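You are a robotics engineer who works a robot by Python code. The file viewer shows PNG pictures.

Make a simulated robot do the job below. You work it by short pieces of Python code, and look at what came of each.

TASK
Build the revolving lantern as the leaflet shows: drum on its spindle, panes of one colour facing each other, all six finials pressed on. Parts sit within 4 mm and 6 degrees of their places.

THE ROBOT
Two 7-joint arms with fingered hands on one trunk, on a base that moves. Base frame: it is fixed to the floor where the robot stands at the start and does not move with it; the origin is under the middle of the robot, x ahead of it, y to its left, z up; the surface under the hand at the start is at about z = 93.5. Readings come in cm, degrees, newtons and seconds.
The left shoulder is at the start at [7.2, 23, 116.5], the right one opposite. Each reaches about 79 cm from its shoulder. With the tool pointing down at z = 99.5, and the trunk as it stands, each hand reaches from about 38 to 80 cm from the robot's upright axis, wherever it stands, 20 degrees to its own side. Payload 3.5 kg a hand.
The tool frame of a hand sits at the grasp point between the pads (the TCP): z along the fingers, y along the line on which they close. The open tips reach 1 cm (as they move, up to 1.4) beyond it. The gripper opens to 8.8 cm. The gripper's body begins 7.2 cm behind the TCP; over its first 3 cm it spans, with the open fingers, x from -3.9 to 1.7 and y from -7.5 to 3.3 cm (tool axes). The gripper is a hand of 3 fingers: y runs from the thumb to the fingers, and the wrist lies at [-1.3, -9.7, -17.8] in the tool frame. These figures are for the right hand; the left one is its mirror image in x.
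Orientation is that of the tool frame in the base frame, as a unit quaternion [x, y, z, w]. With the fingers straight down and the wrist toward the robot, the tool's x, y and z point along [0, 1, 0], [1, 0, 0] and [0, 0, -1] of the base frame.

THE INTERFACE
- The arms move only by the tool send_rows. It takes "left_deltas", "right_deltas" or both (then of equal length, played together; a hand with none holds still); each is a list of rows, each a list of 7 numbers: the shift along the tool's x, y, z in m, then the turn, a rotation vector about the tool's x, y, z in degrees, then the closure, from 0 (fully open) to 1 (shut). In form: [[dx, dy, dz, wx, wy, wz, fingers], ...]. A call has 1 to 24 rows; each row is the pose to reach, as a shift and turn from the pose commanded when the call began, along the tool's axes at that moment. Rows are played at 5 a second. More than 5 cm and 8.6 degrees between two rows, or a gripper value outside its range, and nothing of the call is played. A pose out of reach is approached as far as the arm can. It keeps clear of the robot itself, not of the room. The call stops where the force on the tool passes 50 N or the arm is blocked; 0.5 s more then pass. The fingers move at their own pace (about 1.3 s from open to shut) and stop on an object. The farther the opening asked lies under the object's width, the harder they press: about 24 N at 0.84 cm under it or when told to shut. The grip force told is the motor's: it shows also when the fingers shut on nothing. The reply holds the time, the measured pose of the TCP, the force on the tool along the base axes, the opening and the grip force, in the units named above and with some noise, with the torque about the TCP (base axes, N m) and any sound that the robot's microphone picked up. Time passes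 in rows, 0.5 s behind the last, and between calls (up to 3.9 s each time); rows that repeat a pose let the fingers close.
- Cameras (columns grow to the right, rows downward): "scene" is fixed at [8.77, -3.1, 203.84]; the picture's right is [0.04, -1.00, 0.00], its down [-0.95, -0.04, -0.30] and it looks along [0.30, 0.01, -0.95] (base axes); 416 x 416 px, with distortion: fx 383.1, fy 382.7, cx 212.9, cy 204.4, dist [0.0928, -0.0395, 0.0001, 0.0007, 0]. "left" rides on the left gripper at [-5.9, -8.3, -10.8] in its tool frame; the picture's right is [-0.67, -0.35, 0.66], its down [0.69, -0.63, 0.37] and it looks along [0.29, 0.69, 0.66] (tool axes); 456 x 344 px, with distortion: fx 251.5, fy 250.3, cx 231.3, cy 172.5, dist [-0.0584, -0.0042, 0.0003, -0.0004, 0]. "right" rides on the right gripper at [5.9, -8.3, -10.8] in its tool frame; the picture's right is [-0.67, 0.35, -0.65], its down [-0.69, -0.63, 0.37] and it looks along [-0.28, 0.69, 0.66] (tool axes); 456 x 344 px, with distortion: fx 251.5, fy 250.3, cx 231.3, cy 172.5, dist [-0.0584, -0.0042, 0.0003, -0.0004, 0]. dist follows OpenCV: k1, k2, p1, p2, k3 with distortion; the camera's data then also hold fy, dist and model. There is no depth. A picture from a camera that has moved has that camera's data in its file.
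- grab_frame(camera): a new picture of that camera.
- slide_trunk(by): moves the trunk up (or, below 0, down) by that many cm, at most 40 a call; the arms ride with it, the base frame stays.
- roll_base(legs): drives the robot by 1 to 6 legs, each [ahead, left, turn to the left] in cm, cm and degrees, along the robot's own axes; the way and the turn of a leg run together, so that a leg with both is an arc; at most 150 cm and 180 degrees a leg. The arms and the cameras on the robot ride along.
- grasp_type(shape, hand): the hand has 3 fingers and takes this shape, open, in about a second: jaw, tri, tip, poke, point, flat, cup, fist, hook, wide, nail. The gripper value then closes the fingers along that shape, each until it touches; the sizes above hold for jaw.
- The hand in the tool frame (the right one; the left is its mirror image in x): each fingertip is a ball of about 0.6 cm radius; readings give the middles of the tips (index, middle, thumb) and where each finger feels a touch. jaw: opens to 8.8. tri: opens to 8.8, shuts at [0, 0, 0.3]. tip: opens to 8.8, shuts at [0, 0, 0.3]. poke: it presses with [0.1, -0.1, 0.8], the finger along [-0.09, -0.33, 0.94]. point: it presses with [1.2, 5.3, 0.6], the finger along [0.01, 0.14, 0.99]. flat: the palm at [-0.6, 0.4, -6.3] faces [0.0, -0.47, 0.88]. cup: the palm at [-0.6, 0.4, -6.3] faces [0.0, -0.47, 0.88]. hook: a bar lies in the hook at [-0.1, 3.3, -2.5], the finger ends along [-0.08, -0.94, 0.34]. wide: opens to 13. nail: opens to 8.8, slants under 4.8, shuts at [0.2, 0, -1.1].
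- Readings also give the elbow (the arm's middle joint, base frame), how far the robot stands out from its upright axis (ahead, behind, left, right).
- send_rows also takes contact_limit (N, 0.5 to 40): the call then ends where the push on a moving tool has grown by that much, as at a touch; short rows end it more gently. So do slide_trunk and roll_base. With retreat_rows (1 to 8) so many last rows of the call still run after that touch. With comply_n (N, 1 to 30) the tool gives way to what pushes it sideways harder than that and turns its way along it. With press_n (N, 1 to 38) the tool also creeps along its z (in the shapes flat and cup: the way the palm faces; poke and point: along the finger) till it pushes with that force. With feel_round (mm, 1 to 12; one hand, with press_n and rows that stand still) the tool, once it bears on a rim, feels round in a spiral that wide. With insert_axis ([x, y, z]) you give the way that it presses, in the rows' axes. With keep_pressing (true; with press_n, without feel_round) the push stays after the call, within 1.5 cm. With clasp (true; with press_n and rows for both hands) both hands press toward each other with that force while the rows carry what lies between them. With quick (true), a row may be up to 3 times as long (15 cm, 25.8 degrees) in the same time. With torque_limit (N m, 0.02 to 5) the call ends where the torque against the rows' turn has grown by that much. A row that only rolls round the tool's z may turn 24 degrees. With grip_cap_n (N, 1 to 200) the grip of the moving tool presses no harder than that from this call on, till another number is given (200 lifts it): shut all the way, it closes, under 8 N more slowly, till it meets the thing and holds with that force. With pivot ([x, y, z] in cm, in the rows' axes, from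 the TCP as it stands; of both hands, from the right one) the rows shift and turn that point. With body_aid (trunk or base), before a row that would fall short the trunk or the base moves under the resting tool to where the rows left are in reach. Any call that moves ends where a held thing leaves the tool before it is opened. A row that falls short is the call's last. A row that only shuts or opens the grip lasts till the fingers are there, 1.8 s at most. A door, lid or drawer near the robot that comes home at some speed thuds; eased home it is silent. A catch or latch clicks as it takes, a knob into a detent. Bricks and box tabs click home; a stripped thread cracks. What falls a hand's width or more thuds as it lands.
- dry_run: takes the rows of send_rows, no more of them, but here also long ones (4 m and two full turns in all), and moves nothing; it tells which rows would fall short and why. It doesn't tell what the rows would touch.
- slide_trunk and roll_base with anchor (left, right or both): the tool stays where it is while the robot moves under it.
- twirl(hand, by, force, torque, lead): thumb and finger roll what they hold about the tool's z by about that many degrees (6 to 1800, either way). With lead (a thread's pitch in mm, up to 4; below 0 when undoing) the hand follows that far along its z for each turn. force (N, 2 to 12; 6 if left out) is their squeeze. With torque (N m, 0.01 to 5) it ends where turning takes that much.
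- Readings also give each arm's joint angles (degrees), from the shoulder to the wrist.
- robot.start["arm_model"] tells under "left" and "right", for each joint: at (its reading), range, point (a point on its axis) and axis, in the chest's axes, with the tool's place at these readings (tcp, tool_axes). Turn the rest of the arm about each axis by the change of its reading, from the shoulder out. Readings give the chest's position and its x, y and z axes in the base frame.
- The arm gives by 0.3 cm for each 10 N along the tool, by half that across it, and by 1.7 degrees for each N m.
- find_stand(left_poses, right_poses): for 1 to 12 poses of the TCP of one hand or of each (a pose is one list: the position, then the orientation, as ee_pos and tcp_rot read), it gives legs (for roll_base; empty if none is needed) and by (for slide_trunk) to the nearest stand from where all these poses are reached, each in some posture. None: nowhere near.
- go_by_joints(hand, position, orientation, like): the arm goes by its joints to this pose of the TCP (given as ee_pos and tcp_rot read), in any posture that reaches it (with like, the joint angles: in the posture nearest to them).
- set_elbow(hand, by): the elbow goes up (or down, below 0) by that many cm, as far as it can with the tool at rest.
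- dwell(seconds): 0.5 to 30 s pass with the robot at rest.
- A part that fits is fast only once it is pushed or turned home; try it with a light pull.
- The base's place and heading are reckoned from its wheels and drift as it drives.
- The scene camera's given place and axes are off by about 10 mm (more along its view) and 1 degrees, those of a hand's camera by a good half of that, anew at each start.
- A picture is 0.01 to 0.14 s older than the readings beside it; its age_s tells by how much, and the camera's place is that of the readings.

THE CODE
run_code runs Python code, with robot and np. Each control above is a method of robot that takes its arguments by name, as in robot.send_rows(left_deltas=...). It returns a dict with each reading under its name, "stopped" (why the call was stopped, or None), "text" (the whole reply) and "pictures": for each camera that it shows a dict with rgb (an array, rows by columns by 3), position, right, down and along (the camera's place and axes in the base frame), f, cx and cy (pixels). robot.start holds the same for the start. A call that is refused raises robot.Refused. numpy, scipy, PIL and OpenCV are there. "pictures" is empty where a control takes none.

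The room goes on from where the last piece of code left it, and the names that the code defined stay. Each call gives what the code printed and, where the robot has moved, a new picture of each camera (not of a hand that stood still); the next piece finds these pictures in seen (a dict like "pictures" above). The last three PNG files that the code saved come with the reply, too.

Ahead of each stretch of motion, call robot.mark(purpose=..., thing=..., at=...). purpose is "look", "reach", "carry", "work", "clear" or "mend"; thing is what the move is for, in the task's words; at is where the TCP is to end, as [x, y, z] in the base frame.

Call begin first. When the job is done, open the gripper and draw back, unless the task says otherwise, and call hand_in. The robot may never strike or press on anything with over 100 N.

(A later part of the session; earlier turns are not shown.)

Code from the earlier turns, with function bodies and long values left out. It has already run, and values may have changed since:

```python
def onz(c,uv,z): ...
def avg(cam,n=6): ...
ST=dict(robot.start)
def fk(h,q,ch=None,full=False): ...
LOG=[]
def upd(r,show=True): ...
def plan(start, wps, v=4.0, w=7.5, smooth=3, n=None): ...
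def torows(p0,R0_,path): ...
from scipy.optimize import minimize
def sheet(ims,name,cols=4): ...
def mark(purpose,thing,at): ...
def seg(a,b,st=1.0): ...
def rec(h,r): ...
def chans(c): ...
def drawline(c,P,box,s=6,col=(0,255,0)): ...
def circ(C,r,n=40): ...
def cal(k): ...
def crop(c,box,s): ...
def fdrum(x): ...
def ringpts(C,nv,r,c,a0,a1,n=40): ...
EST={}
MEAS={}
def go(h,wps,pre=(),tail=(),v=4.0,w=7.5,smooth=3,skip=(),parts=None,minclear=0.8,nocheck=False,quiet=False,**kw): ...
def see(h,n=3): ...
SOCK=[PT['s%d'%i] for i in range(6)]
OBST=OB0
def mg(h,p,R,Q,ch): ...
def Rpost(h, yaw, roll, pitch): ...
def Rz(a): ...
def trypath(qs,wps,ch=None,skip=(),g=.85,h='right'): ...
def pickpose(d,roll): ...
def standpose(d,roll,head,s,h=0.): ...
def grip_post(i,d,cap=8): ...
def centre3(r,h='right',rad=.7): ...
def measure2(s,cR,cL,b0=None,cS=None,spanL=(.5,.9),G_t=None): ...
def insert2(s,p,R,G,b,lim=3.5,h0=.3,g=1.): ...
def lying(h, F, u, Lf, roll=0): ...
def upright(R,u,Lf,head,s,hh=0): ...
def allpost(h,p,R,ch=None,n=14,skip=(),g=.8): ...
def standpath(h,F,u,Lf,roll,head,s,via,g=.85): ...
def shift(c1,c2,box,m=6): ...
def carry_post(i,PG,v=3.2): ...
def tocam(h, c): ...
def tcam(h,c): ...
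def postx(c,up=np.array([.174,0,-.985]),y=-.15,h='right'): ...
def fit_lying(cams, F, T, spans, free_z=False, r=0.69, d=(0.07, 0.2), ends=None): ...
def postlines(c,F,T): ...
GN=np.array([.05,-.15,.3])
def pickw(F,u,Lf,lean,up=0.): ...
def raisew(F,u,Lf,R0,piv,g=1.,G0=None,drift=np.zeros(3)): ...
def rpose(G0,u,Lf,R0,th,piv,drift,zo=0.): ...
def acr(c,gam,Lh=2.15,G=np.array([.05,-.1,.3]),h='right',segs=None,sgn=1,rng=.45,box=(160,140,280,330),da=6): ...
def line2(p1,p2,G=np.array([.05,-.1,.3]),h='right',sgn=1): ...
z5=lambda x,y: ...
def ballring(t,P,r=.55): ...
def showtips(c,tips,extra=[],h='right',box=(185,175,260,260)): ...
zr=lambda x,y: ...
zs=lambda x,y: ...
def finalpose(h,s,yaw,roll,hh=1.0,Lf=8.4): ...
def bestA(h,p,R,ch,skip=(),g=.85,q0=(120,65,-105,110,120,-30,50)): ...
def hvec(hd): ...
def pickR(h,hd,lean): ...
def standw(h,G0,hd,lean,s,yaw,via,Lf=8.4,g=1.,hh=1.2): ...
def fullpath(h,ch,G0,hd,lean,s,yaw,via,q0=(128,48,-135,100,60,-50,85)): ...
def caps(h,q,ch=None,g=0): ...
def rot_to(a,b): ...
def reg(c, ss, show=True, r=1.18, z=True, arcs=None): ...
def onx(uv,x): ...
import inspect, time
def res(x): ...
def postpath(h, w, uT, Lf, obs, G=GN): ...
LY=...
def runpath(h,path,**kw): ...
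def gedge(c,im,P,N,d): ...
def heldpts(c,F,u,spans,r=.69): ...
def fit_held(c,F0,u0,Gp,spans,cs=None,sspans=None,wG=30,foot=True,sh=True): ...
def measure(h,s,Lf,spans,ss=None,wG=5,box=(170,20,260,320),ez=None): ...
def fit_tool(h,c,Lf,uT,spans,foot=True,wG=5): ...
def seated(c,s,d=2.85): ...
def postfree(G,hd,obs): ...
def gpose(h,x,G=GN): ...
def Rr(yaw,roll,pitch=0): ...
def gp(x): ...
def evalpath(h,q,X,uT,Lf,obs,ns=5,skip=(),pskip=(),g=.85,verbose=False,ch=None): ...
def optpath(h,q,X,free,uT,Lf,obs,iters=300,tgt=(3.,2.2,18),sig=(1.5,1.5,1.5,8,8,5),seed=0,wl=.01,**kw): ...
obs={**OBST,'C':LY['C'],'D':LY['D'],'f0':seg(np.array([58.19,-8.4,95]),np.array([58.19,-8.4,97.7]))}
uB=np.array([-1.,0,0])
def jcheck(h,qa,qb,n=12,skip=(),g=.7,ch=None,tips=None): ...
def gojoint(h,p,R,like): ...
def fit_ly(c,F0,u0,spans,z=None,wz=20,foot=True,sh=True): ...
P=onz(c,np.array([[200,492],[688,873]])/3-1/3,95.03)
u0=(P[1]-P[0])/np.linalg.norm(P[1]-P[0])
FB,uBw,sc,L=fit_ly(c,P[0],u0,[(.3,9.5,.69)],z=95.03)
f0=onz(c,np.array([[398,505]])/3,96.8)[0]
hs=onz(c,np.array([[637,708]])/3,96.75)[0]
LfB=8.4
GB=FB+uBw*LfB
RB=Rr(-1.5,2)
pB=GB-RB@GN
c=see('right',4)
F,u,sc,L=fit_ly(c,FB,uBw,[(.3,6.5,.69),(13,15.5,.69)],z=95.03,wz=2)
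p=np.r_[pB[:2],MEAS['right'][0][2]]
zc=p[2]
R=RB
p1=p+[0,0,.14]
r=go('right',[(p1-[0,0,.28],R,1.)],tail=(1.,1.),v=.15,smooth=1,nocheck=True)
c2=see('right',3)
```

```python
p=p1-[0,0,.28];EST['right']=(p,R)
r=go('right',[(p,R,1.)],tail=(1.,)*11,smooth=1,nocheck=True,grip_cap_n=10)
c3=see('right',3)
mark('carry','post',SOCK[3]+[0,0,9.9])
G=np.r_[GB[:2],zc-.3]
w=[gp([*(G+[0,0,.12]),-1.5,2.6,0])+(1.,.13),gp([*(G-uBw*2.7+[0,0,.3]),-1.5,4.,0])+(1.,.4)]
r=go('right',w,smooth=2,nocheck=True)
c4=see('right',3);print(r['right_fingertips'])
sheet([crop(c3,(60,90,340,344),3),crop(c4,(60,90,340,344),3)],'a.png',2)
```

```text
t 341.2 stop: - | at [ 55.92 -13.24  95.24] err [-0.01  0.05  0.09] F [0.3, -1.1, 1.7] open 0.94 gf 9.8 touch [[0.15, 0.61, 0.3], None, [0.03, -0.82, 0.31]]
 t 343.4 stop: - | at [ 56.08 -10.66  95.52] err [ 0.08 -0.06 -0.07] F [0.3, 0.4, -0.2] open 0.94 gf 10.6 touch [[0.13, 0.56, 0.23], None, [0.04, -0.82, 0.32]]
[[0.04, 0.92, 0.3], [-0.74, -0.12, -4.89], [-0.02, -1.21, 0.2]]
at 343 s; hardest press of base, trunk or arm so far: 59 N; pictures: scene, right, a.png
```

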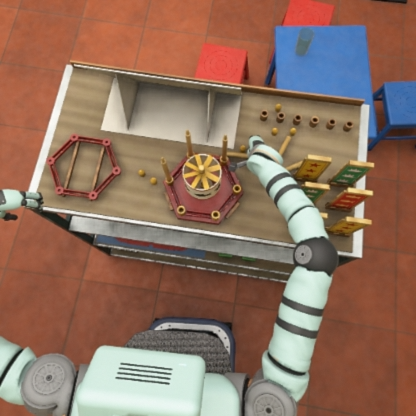

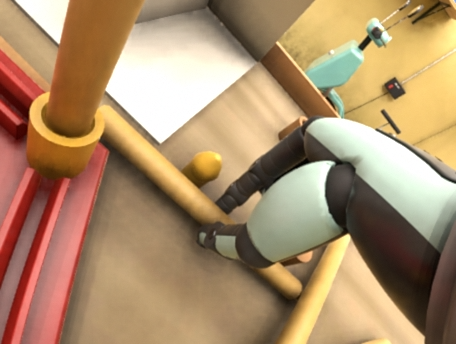

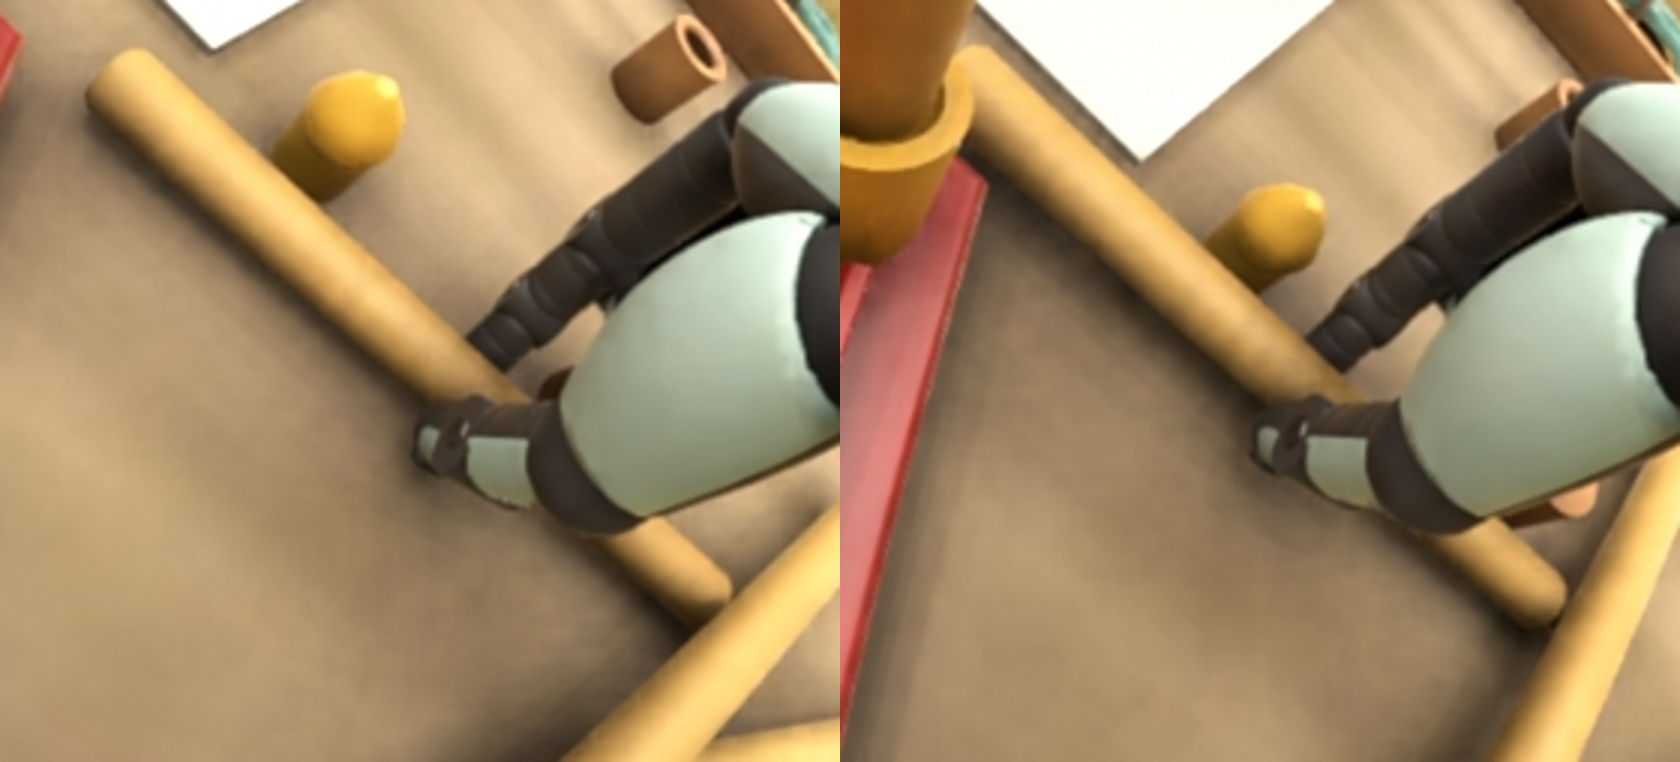

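```python
cs=cal('S');cs['rgb']=avg('scene',6)['rgb']
sheet([crop(cs,(230,105,330,205),9),crop(c4,(220,180,400,344),5)],'a.png',2)
print(onz(c4,np.array([[340,245],[318,290],[290,343]]),95.9),onz(c4,np.array([[380,341]]),95.0))
print(shift(c3,c4,(120,130,190,185)))
```

```text
[[ 61.23 -21.56  95.9 ]
 [ 56.13 -19.29  95.9 ]
 [ 52.09 -17.43  95.9 ]] [[ 56.57 -29.19  95.  ]]
(array([6., 6.]), 0.68)
at 343 s; hardest press of base, trunk or arm so far: 59 N; pictures: a.png
```

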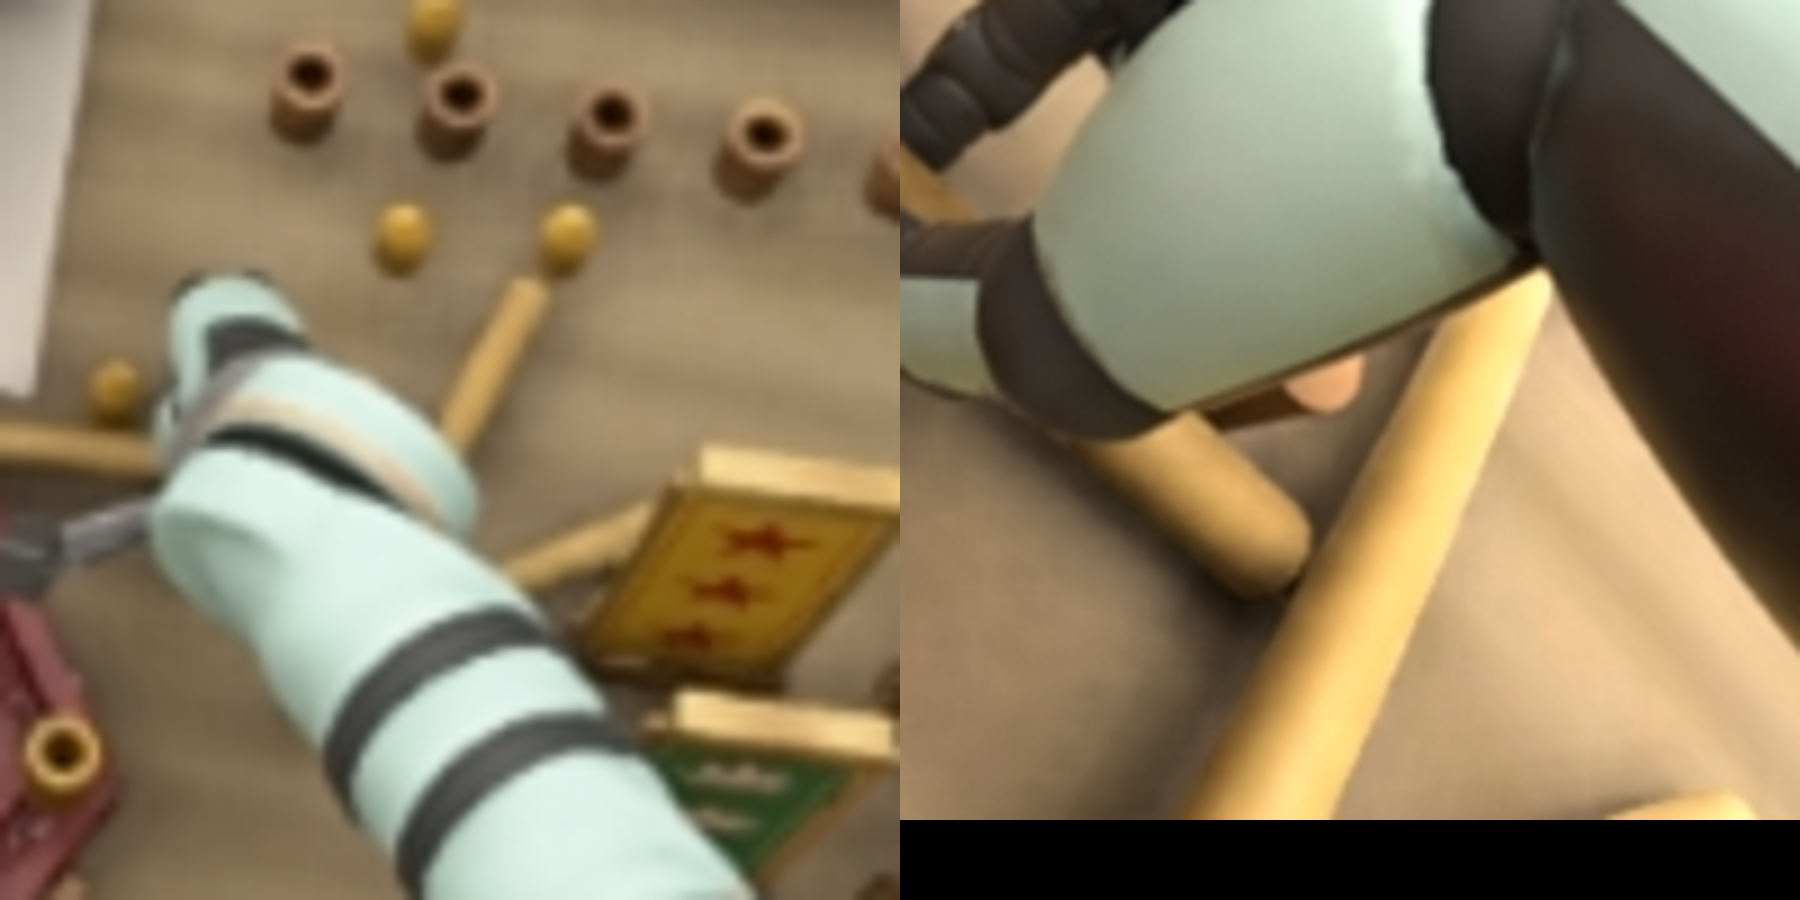

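```python
hα=lambda a:max(7.4*np.sin(a)+.7*np.cos(a),9.*np.sin(a)+.4*np.cos(a),9.65*np.sin(a)+.15*np.cos(a))
G2=G-uBw*2.7
Xt=[[G2[0],G2[1]+.15*a/8,G2[2]-.7+hα(np.radians(a))+.04,-1.5,2+a,0] for a in(2,6,10.6,16,22)]
q=np.array(ST['right_joint angles']);o,L,qe=evalpath('right',q,Xt,None,8.4,obs,ns=1,skip=('table','hs'),verbose=True)
if o[:,0].min()>.7:
    r=go('right',[gp(x)+(1.,) for x in Xt[1:4]],v=.4,w=1.5,smooth=2,nocheck=True,contact_limit=4)
    c5=see('right',3);cs=cal('S');cs['rgb']=avg('scene',4)['rgb']
    sheet([crop(cs,(230,105,330,205),8),crop(c5,(60,90,400,344),3)],'a.png',2)
```

```text
[ 55.9 -10.4  95.8  -1.5   8.    0. ] (np.float64(1.2), 'cam', 'drum') post 9.0 mg 27 e 0.00 dq 2.0 [ 111.   45. -120.   61.  119.  -37.   52.]
[ 55.9 -10.3  96.4  -1.5  12.6   0. ] (np.float64(1.0), 'fore2', 'R1') post 9.0 mg 31 e 0.00 dq 1.6 [ 110.   47. -116.   61.  121.  -36.   49.]
[ 55.9 -10.2  97.2  -1.5  18.    0. ] (np.float64(0.3), 'fore2', 'G1') post 9.0 mg 35 e 0.00 dq 1.7 [ 108.   49. -112.   61.  125.  -35.   45.]
[ 55.9 -10.1  98.1  -1.5  24.    0. ] (np.float64(-1.0), 'fore2', 'G1') post 9.0 mg 35 e 0.00 dq 1.9 [ 105.   52. -107.   61.  129.  -35.   40.]
at 343 s; hardest press of base, trunk or arm so far: 59 N; pictures: none, as the robot has not moved
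```

```python
print(q,ST['right_elbow'],fk('right',q,full=True)[2][3].round(1))
for pm in(-.6,-1.0):
    Xt=[[G2[0],G2[1]+.15*a/8,G2[2]-.7+hα(np.radians(a))+.04,-1.5,2+a,pm*(a-2)] for a in(2,6,10.6,16,22)]
    o,L,qe=evalpath('right',q,Xt,None,8.4,obs,ns=1,skip=('table','hs'),verbose=True);print()
```

```text
[ 113.3   43.  -122.7   61.7  116.1  -38.7   55.3] [20.52, -23.04, 123.76] [ 20.8 -22.5 123.7]
[ 55.9 -10.4  95.8  -1.5   8.   -2.4] (np.float64(1.4), 'cam', 'drum') post 9.0 mg 30 e 0.00 dq 3.3 [ 110.   44. -117.   58.  123.  -42.   48.]
[ 55.9 -10.3  96.4  -1.5  12.6  -5.2] (np.float64(1.2), 'fore2', 'R1') post 9.0 mg 34 e 0.00 dq 2.9 [ 107.   44. -112.   54.  130.  -46.   43.]
[ 55.9 -10.2  97.2  -1.5  18.   -8.4] (np.float64(0.7), 'fore2', 'G1') post 9.0 mg 26 e 0.00 dq 2.7 [ 105.   44. -107.   48.  138.  -52.   39.]
[ 55.9 -10.1  98.1  -1.5  24.  -12. ] (np.float64(-0.0), 'fore2', 'G1') post 9.0 mg 18 e 0.01 dq 2.5 [ 102.   43. -102.   41.  146.  -59.   37.]

[ 55.9 -10.4  95.8  -1.5   8.   -4. ] (np.float64(1.5), 'cam', 'drum') post 9.0 mg 31 e 0.01 dq 3.8 [ 109.   43. -116.   55.  126.  -45.   47.]
[ 55.9 -10.3  96.4  -1.5  12.6  -8.6] (np.float64(1.2), 'fore2', 'R1') post 9.0 mg 28 e 0.01 dq 3.2 [ 106.   42. -110.   47.  136.  -53.   41.]
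[ 55.9 -10.2  97.2  -1.5  18.  -14. ] (np.float64(0.2), 'fore1', 'R1') post 9.0 mg 18 e 0.00 dq 3.6 [ 103.   38. -104.   35.  146.  -65.   37.]
[ 55.9 -10.1  98.1  -1.5  24.  -20. ] (np.float64(-0.5), 'fore1', 'R1') post 9.0 mg 6 e 0.37 dq 6.9 [ 99.  27. -97.   8. 157. -83.  34.]
at 343 s; hardest press of base, trunk or arm so far: 59 N; pictures: none, as the robot has not moved
```

```python
r=upd(robot.set_elbow(hand='right',by=1.8));MEAS['right']=rec('right',r);q=np.array(r['right_joint angles']);print(q,r['right_elbow'],MEAS['right'][0],r['right_opening'],r['right_grip_force'])
Xt=[[G2[0],G2[1]+.15*a/8,G2[2]-.7+hα(np.radians(a))+.04,-1.5,2+a,-.3*(a-2)] for a in(2,6,10.6,16,22)]
o,L,qe=evalpath('right',q,Xt,None,8.4,obs,ns=1,skip=('table','hs'),verbose=True)
if o[:3,0].min()>.9:
    r=go('right',[gp(x)+(1.,) for x in Xt[1:4]],v=.4,w=1.5,smooth=2,nocheck=True,contact_limit=4)
    c5=see('right',3);cs=cal('S');cs['rgb']=avg('scene',4)['rgb']
    sheet([crop(cs,(230,105,330,205),8),crop(c5,(60,90,380,344),3)],'a.png',2)
```

```text
[ 118.4   39.4 -135.1   61.9  128.5  -31.8   48.8] [20.74, -20.66, 125.2] [ 56.06 -10.64  95.46] 0.94 9.9
[ 55.9 -10.4  95.8  -1.5   8.   -1.2] (np.float64(1.3), 'cam', 'drum') post 9.0 mg 17 e 0.00 dq 2.7 [ 116.   41. -130.   60.  132.  -34.   44.]
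[ 55.9 -10.3  96.4  -1.5  12.6  -2.6] (np.float64(2.1), 'fore2', 'G1') post 9.0 mg 22 e 0.00 dq 2.4 [ 113.   44. -125.   58.  137.  -36.   40.]
[ 55.9 -10.2  97.2  -1.5  18.   -4.2] (np.float64(0.9), 'fore2', 'G1') post 9.0 mg 22 e 0.00 dq 2.2 [ 110.   46. -119.   56.  142.  -39.   36.]
[ 55.9 -10.1  98.1  -1.5  24.   -6. ] (np.float64(-0.1), 'fore2', 'G1') post 9.0 mg 17 e 0.00 dq 2.0 [ 108.   47. -114.   54.  147.  -43.   33.]
at 344 s; hardest press of base, trunk or arm so far: 59 N; pictures: scene
```

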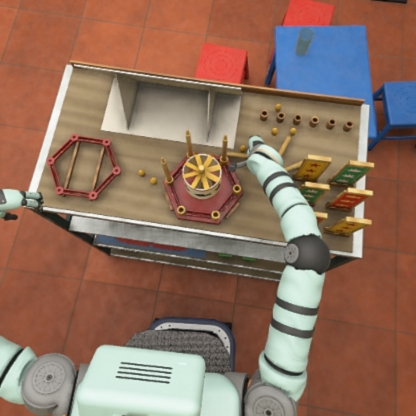

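```python
Xt=[[G2[0],G2[1]+.2*a/8,G2[2]-.7+hα(np.radians(a))+.04,-1.5,2+a,-.3*(a-2)] for a in(2,6,10.6,14.5)]
r=go('right',[gp(x)+(1.,) for x in Xt[1:4]],v=.4,w=1.5,smooth=2,nocheck=True,contact_limit=4)
c5=see('right',3);cs=cal('S');cs['rgb']=avg('scene',4)['rgb']
sheet([crop(cs,(230,105,330,205),8),crop(c5,(60,90,380,344),3)],'a.png',2)
```

```text
t 346.6 stop: - | at [ 56.05 -10.28  97.17] err [ 0.02  0.01 -0.07] F [-0.7, -0.1, -0.9] open 0.86 gf 9.9 touch [[0.05, 0.59, 0.26], None, [-0.01, -0.66, 0.14]]
at 347 s; hardest press of base, trunk or arm so far: 59 N; pictures: scene, right, a.png
```

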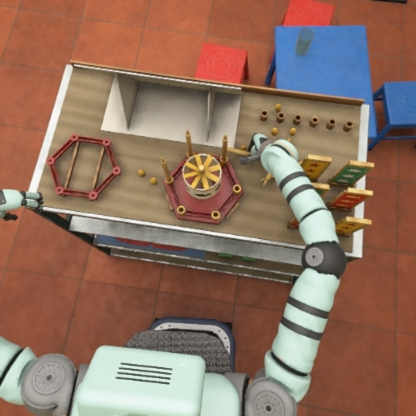

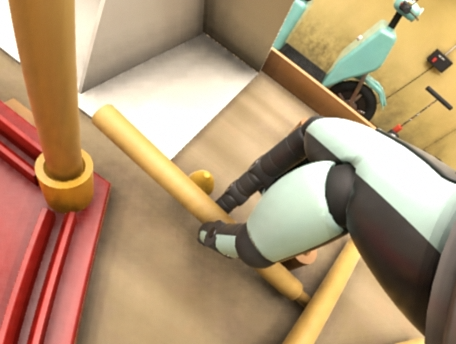

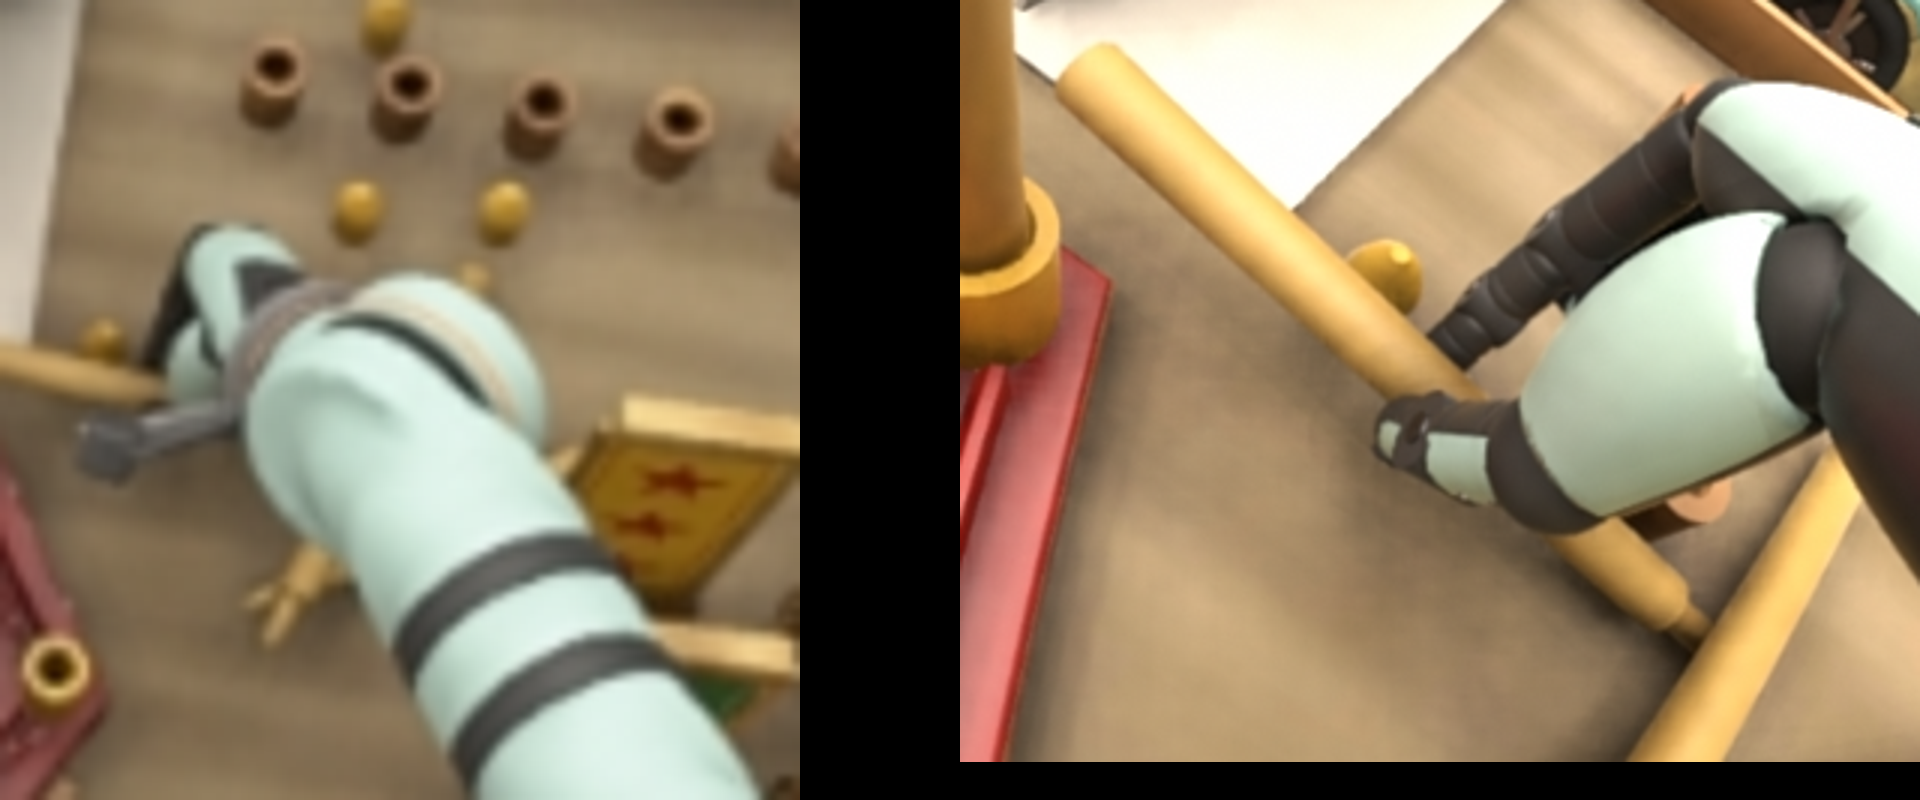

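```python
p,R=MEAS['right'];Gw=p+R@GN;u=R@np.array([-1.,0,0]);T=Gw+u*9.7;print(Gw,T)
A=onz(c5,np.array([[345,256],[313,311],[298,341]]),95.75);print(A)
cs_=onz(cs,np.array([[230+270/8,105+642/8],[230+250/8,105+603/8]]),96.6);print(cs_)
sheet([drawline(c5,postlines(c5,Gw-u*8.4,T)+[seg(T-u*.3,T)],(260,250,350,344),10)],'a.png',1)
```

```text
[ 55.88 -10.14  96.9 ] [ 55.5  -19.43  94.13]
[[ 59.69 -20.72  95.75]
 [ 54.54 -18.55  95.75]
 [ 52.48 -17.86  95.75]]
[[ 46.27 -15.04  96.6 ]
 [ 47.77 -14.27  96.6 ]]
at 347 s; hardest press of base, trunk or arm so far: 59 N; pictures: a.png
```

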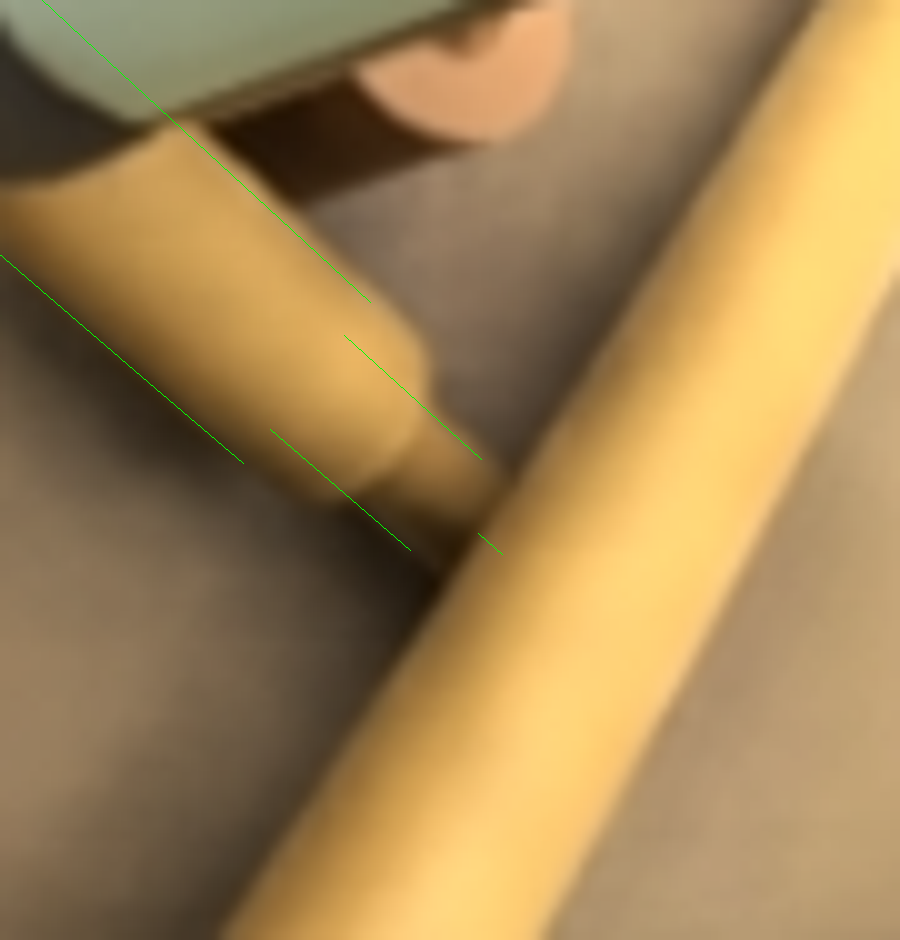

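```python
x0=Xt[-1];print(np.round(x0,2));zt=G2[2]-.7+.06
Xe=[x0,[x0[0],-9.7,zt+hα(np.radians(19)),-1.5,21,-4],[x0[0]+.03,-8.75,zt+hα(np.radians(21))+.05,-1.5,23,-4],[x0[0],-8.1,99.,-1.5,22,-4],[55.7,-9.5,102,-1,14,-3],[55.3,-13.5,104,4,3,-2]]
q=np.array(ST['right_joint angles']);o,L,qe=evalpath('right',q,Xe,uB,8.4,obs,ns=2,skip=('table','hs'),pskip=('f0','hs','D','C'),verbose=True)
assert o[:,0].min()>.4
r=go('right',[gp(Xe[1])+(1.,.35),gp(Xe[2])+(1.,.35),gp(Xe[3])+(1.,.4),gp(Xe[4])+(1.,.6)],w=1.8,smooth=2,nocheck=True,contact_limit=4)
c6=see('right',3);cs=cal('S');cs['rgb']=avg('scene',4)['rgb']
sheet([crop(cs,(230,105,330,205),8),crop(c6,(60,90,380,344),3)],'a.png',2)
```

```text
[ 55.86 -10.16  96.97  -1.5   16.5   -3.75]
[55.9 -9.9 97.3 -1.5 18.8 -3.9] (np.float64(0.8), 'fore2', 'G1') post -0.4 mg 27 e 0.00 dq 1.8 [ 109.   47. -115.   56.  137.  -40.   39.]
[55.9 -9.7 97.7 -1.5 21.  -4. ] (np.float64(0.5), 'fore2', 'G1') post -0.4 mg 25 e 0.00 dq 1.6 [ 108.   47. -113.   56.  139.  -40.   38.]
[55.9 -9.2 97.8 -1.5 22.  -4. ] (np.float64(0.6), 'fore2', 'G1') post -0.4 mg 25 e 0.00 dq 0.6 [ 108.   47. -112.   56.  139.  -40.   38.]
[55.9 -8.8 98.  -1.5 23.  -4. ] (np.float64(0.7), 'fore2', 'G1') post -0.4 mg 24 e 0.00 dq 0.7 [ 108.   47. -112.   56.  140.  -40.   38.]
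[55.9 -8.4 98.5 -1.5 22.5 -4. ] (np.float64(1.4), 'fore2', 'G1') post 0.2 mg 25 e 0.01 dq 1.1 [ 109.   47. -113.   56.  139.  -40.   39.]
[55.9 -8.1 99.  -1.5 22.  -4. ] (np.float64(2.1), 'fore2', 'R1') post 0.7 mg 25 e 0.01 dq 1.1 [ 110.   47. -113.   56.  139.  -41.   40.]
[ 55.8  -8.8 100.5  -1.2  18.   -3.5] (np.float64(3.5), 'cam', 'q0') post 2.2 mg 26 e 0.00 dq 1.3 [ 113.   47. -115.   57.  138.  -43.   41.]
[ 55.7  -9.5 102.   -1.   14.   -3. ] (np.float64(3.6), 'cam', 'q0') post 2.1 mg 28 e 0.00 dq 1.2 [ 115.   46. -117.   57.  136.  -46.   43.]
[ 55.5 -11.5 103.    1.5   8.5  -2.5] (np.float64(4.8), 'cam', 'q0') post 1.5 mg 29 e 0.00 dq 1.0 [ 117.   47. -118.   57.  135.  -49.   39.]
[ 55.3 -13.5 104.    4.    3.   -2. ] (np.float64(4.5), 'wrist', 'Y1') post 2.1 mg 28 e 0.00 dq 0.9 [ 118.   48. -119.   57.  133.  -51.   36.]
 t 350.7 stop: - | at [ 55.86  -9.48 102.41] err [-0.    0.15  0.14] F [1.0, -0.7, 0.0] open 0.87 gf 9.5 touch [[0.03, 0.6, 0.26], None, [0.12, -0.7, 0.2]]
at 351 s; hardest press of base, trunk or arm so far: 59 N; pictures: scene, right, a.png
```

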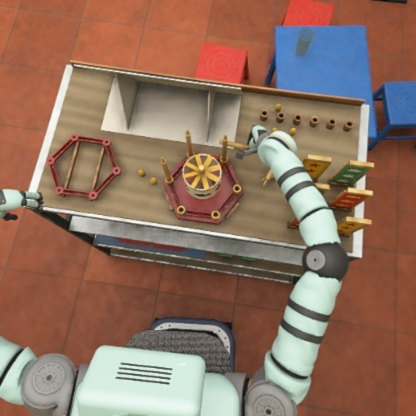

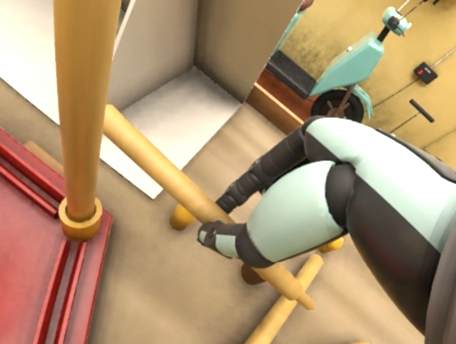

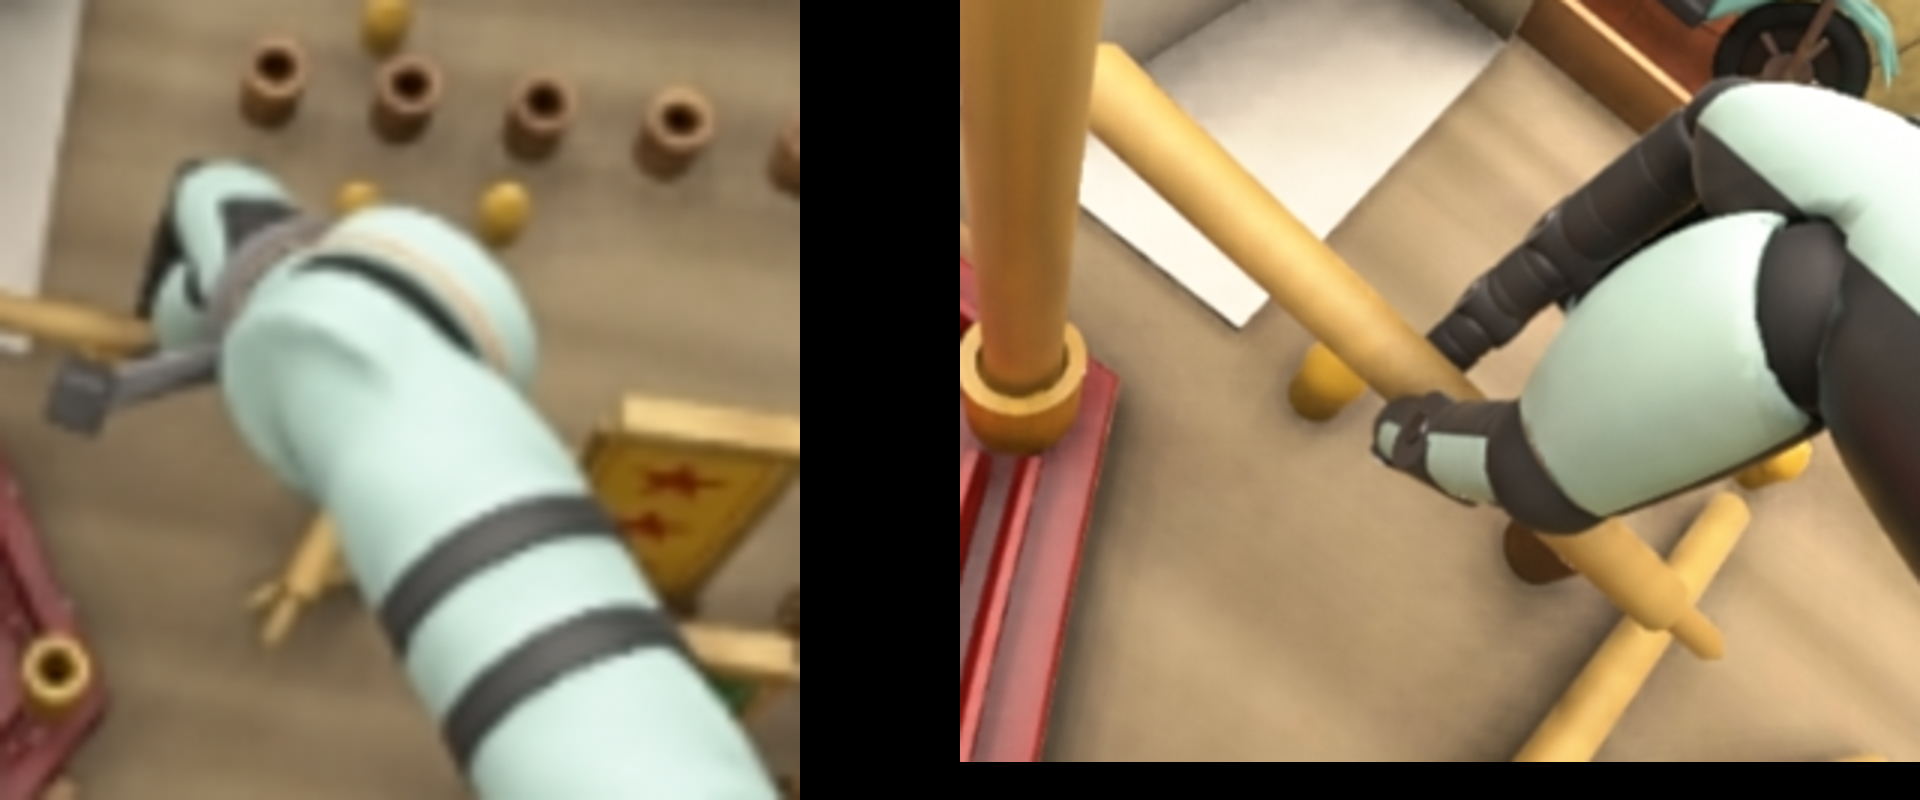

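```python
Ft,ut=fit_tool('right',c6,8.4,np.array([-1.,0,0]),[(1.5,7,.69),(13.6,15.5,.69),(16.5,17.1,.4)],foot=False)
LY['D']=seg(np.array([63.,-22.3,95.15]),np.array([46.3,-15.0,96.8]));obs={**OBST,'C':LY['C'],'D':LY['D']}
XB=[Xe[4],[55.9,-13.8,104,3,3,-2],[50.5,-15,106.5,36,-15,0],[41,-11,108.3,49,-45,2],[35.8,-2.5,110.3,54,-70,0],[35.9,5.5,109.6,64,-84,0],[36.94,8.74,108.7,68,-88,0]]
q=np.array(ST['right_joint angles']);o,L,qe=evalpath('right',q,XB,ut,8.4,obs,ns=3,skip=('table','s3'),pskip=('s3',),verbose=True);print(L)
```

```text
code199:11: RuntimeWarning: invalid value encountered in divide
  im=chans(c);ims=chans(cs) if cs else None;e1=np.cross(u0,[1.,0,0]);e1/=np.linalg.norm(e1);e2=np.cross(u0,e1)
tool fit F [ 8.45 -0.1   0.3 ] u [nan nan nan] nan G off [nan nan nan] nan
[ 55.8 -10.9 102.7   0.3  10.3  -2.7] (np.float64(4.2), 'cam', 'q0') post nan mg 30 e 0.00 dq 1.5 [ 115.   47. -116.   56.  134.  -49.   41.]
[ 55.8 -12.4 103.3   1.7   6.7  -2.3] (np.float64(4.6), 'wrist', 'Y1') post nan mg 30 e 0.00 dq 1.0 [ 116.   47. -116.   55.  134.  -51.   39.]
[ 55.9 -13.8 104.    3.    3.   -2. ] (np.float64(4.3), 'wrist', 'Y1') post nan mg 30 e 0.00 dq 1.0 [ 117.   48. -117.   54.  133.  -53.   37.]
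[ 54.1 -14.2 104.8  14.   -3.   -1.3] (np.float64(4.9), 'wrist', 'Y1') post nan mg 31 e 0.00 dq 1.6 [ 119.   52. -116.   62.  129.  -52.   27.]
[ 52.3 -14.6 105.7  25.   -9.   -0.7] (np.float64(5.0), 'body', 'Y1') post nan mg 33 e 0.00 dq 1.6 [ 120.   57. -114.   71.  125.  -50.   18.]
[ 50.5 -15.  106.5  36.  -15.    0. ] (np.float64(4.9), 'wrist', 'G1') post nan mg 34 e 0.01 dq 1.6 [ 122.   63. -113.   79.  120.  -47.    9.]
[ 47.3 -13.7 107.1  40.3 -25.    0.7] (np.float64(6.5), 'fing', 'q0') post nan mg 26 e 0.00 dq 4.0 [ 130.   65. -121.   95.  100.  -42.   23.]
[ 44.2 -12.3 107.7  44.7 -35.    1.3] (np.float64(4.9), 'fing', 'drum') post nan mg 23 e 0.00 dq 4.3 [ 136.   68. -124.  109.   79.  -44.   40.]
[ 41.  -11.  108.3  49.  -45.    2. ] (np.float64(3.9), 'fing', 'drum') post nan mg 23 e 0.00 dq 3.2 [ 139.   70. -124.  121.   63.  -53.   54.]
[ 39.3  -8.2 109.   50.7 -53.3   1.3] (np.float64(2.8), 'fing', 'drum') post nan mg 17 e 0.01 dq 2.5 [ 140.   64. -123.  127.   59.  -65.   64.]
[ 37.5  -5.3 109.6  52.3 -61.7   0.7] (np.float64(2.9), 'fing', 'drum') post nan mg 13 e 0.01 dq 2.6 [ 141.   57. -122.  131.   58.  -77.   73.]
[ 35.8  -2.5 110.3  54.  -70.    0. ] (np.float64(3.6), 'fing2', 'drum') post nan mg 10 e 0.01 dq 2.6 [ 143.   49. -122.  134.   60.  -90.   81.]
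[ 35.8   0.2 110.1  57.3 -74.7   0. ] (np.float64(2.8), 'fing2', 'drum') post nan mg 11 e 0.00 dq 1.5 [ 142.   44. -121.  133.   59.  -94.   84.]
[ 35.9   2.8 109.8  60.7 -79.3   0. ] (np.float64(2.7), 'fing2', 'drum') post nan mg 13 e 0.00 dq 1.4 [ 140.   38. -121.  131.   57.  -99.   86.]
[ 35.9   5.5 109.6  64.  -84.    0. ] (np.float64(3.4), 'fing2', 'drum') post nan mg 15 e 0.00 dq 1.3 [ 139.   33. -121.  129.   55. -103.   88.]
[ 36.2   6.6 109.3  65.3 -85.3   0. ] (np.float64(3.5), 'fing2', 'drum') post nan mg 16 e 0.00 dq 1.1 [ 138.   31. -121.  128.   53. -103.   88.]
[ 36.6   7.7 109.   66.7 -86.7   0. ] (np.float64(3.9), 'fing2', 'drum') post nan mg 18 e 0.00 dq 1.1 [ 137.   29. -121.  126.   51. -104.   88.]
[ 36.9   8.7 108.7  68.  -88.    0. ] (np.float64(4.1), 'thumb2', 'drum') post nan mg 20 e 0.00 dq 1.1 [ 137.   28. -121.  124.   50. -104.   87.]
69.85978515671644
at 351 s; hardest press of base, trunk or arm so far: 59 N; pictures: none, as the robot has not moved
```

```python
src=inspect.getsource(fit_held).replace("e1=np.cross(u0,[1.,0,0])","e1=np.cross(u0,np.eye(3)[np.argmin(np.abs(u0))])");exec(src)
Ft,ut=fit_tool('right',c6,8.4,np.array([-1.,0,0]),[(1.5,7,.69),(13.6,15.5,.69),(16.5,17.1,.4)],foot=False)
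o,L,qe=evalpath('right',q,XB,np.array([-1.,0,.03]),8.4,obs,ns=3,skip=('table','s3'),pskip=('s3',));print(o[:,1].round(1))
pth=plan((*EST['right'],1.),[gp(x)+(1.,) for x in XB[1:]],v=2.2,w=7,smooth=1);print(len(pth))
print(robot.dry_run(right_deltas=torows(*EST['right'],pth[-24:]))['text'][:600])
```

```text
tool fit F [8.93 0.26 0.67] u [-1.   -0.05 -0.05] 47.6 G off [-0.01  0.06  0.11] 8.89
[2.  2.1 2.8 2.7 4.8 5.1 4.  4.9 5.1 3.6 3.  3.3 3.2 3.6 3.8 3.8 3.8 3.8]
23
every row is in reach
right fingertips at the last pose, as now bent (base frame): [[37.3, 9.5, 109.0], [32.0, 10.4, 109.8], [36.4, 7.7, 108.9]]
at 351 s; hardest press of base, trunk or arm so far: 59 N; pictures: scene
```

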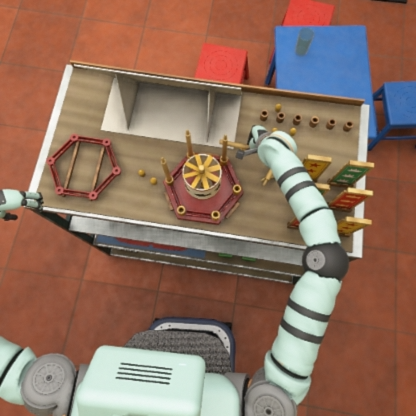

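```python
XB[-1][2]=109.0
r=go('right',[gp(x)+(1.,) for x in XB[1:4]],v=.75,w=2.3,smooth=3,nocheck=True)
c7=see('right',3);print(r['right_joint angles'])
ok=r['right_opening']>.75 and r['right_touch'] and not r['stopped']
sheet([crop(c6,(60,90,380,344),3),crop(c7,(60,90,380,344),3)],'a.png',2)
```

```text
t 359.3 stop: - | at [ 40.94 -11.08 108.72] err [-0.02 -0.3   0.17] F [-0.5, 0.3, -0.5] open 0.75 gf 9.7 touch [[0.21, 0.51, 0.4], None, [0.23, -0.79, 0.31]]
[136.7, 71.0, -121.0, 121.8, 64.6, -54.8, 51.9]
at 359 s; hardest press of base, trunk or arm so far: 59 N; pictures: scene, right, a.png
```

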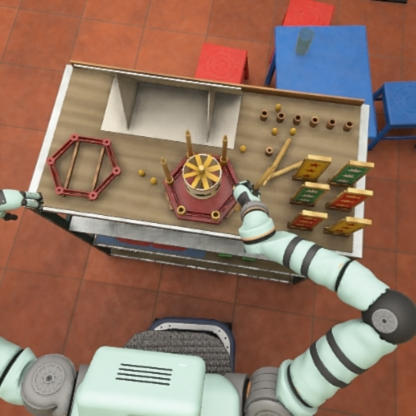

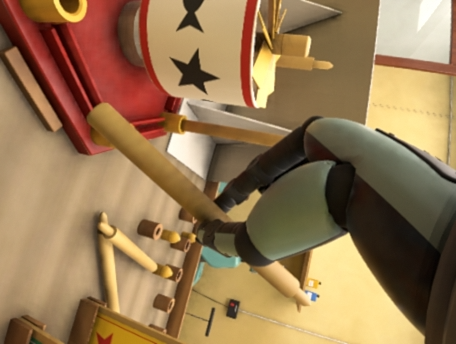

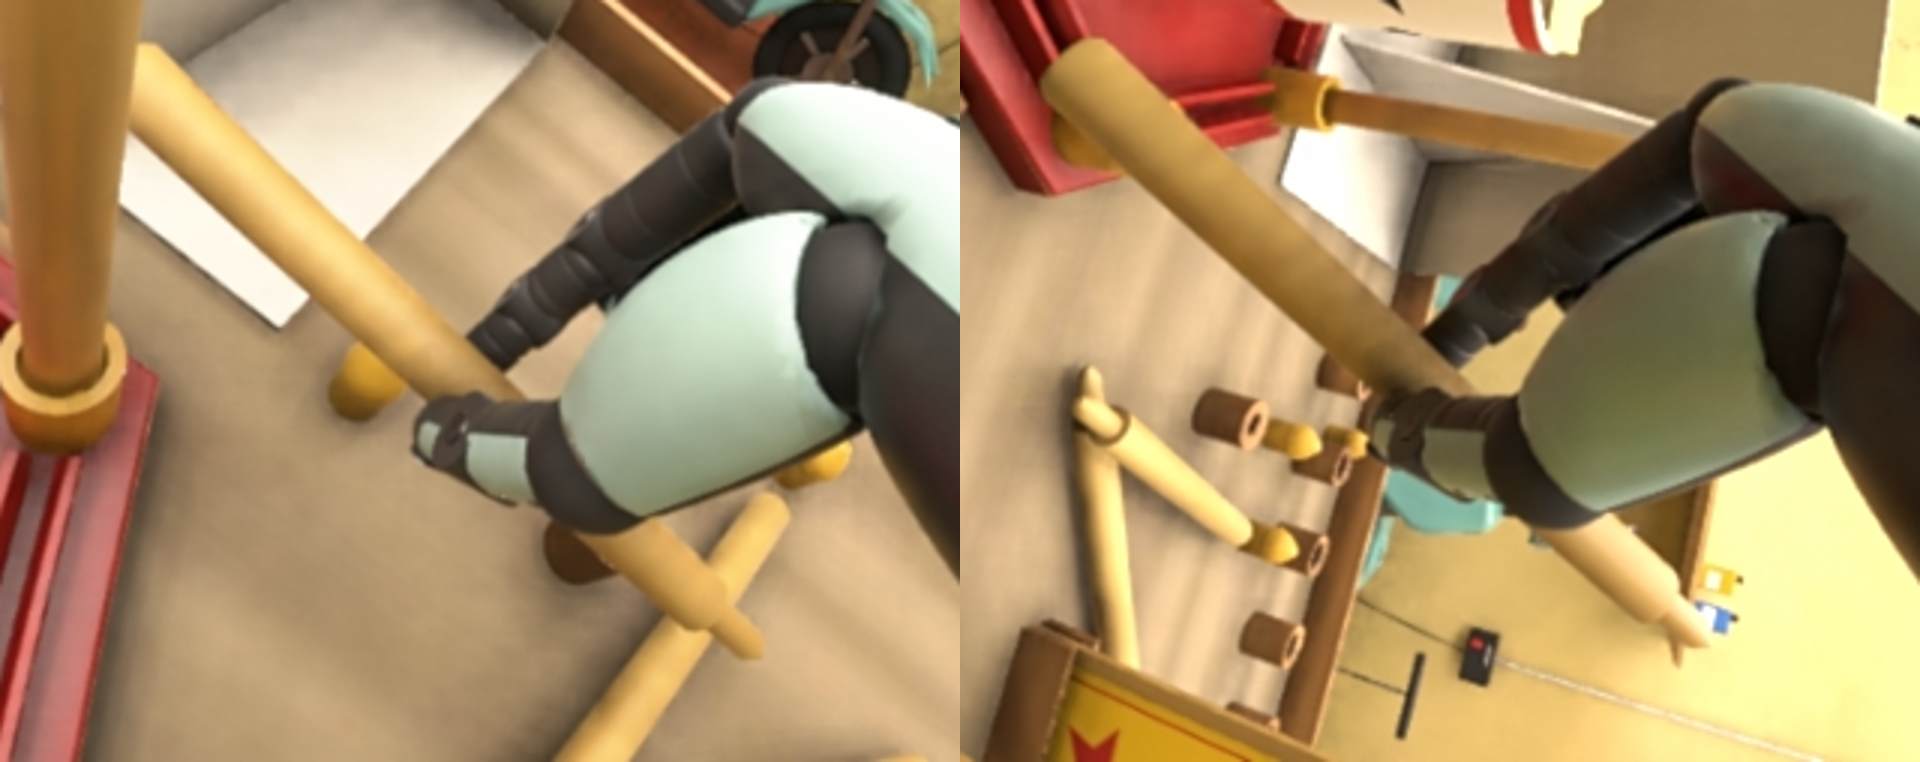

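```python
print(r['right_fingertips'])
for l in LOG[-6:]: print(l['time'],l['right_opening'],l['right_grip_force'],l['right_fingertips'],l.get('right_touch'))
SPB=[(.4,7,.69),(13.8,15.5,.69)]
for cc in (c3,c5,c7): Ft,ut=fit_tool('right',cc,8.4,np.array([-1.,0,0]),SPB,foot=True)
print('thumb',shift(c6,c7,(196,220,245,255)),'index',shift(c6,c7,(222,175,260,205)))
sheet([crop(cc,(170,160,270,270),6) for cc in(c5,c6,c7)],'a.png',3)
```

```text
[[0.16, 0.94, 0.41], [-0.74, -0.12, -4.89], [0.19, -1.2, 0.23]]
343.4 0.94 10.6 [[0.04, 0.92, 0.3], [-0.74, -0.12, -4.89], [-0.02, -1.21, 0.2]] [[0.13, 0.56, 0.23], None, [0.04, -0.82, 0.32]]
344.4 0.94 9.9 [[0.04, 0.92, 0.3], [-0.74, -0.12, -4.89], [-0.02, -1.21, 0.2]] [[0.13, 0.63, 0.22], None, [-0.01, -0.78, 0.29]]
346.6 0.86 9.9 [[0.03, 1.07, 0.33], [-0.74, -0.12, -4.89], [0.1, -1.12, 0.15]] [[0.05, 0.59, 0.26], None, [-0.01, -0.66, 0.14]]
350.7 0.87 9.5 [[0.0, 0.89, 0.43], [-0.74, -0.12, -4.89], [0.1, -1.12, 0.15]] [[0.03, 0.6, 0.26], None, [0.12, -0.7, 0.2]]
355.0 0.75 9.8 [[0.16, 0.94, 0.41], [-0.74, -0.12, -4.89], [0.19, -1.2, 0.23]] [[0.23, 0.58, 0.41], None, [0.24, -0.79, 0.29]]
359.3 0.75 9.7 [[0.16, 0.94, 0.41], [-0.74, -0.12, -4.89], [0.19, -1.2, 0.23]] [[0.21, 0.51, 0.4], None, [0.23, -0.79, 0.31]]
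tool fit F [ 7.62 -0.4   0.04] u [-0.99  0.08  0.07] 41.4 G off [-0.04 -0.27 -0.27] 7.57
tool fit F [8.56 0.04 0.39] u [-1.   -0.01 -0.01] 48.5 G off [ 0.   -0.07 -0.01] 8.51
tool fit F [8.85 0.3  0.88] u [-1.   -0.05 -0.06] 58.6 G off [ 0.    0.   -0.01] 8.83
thumb (array([-1.  , -1.25]), 0.74) index (array([-1.  , -2.38]), 0.89)
at 359 s; hardest press of base, trunk or arm so far: 59 N; pictures: a.png
```

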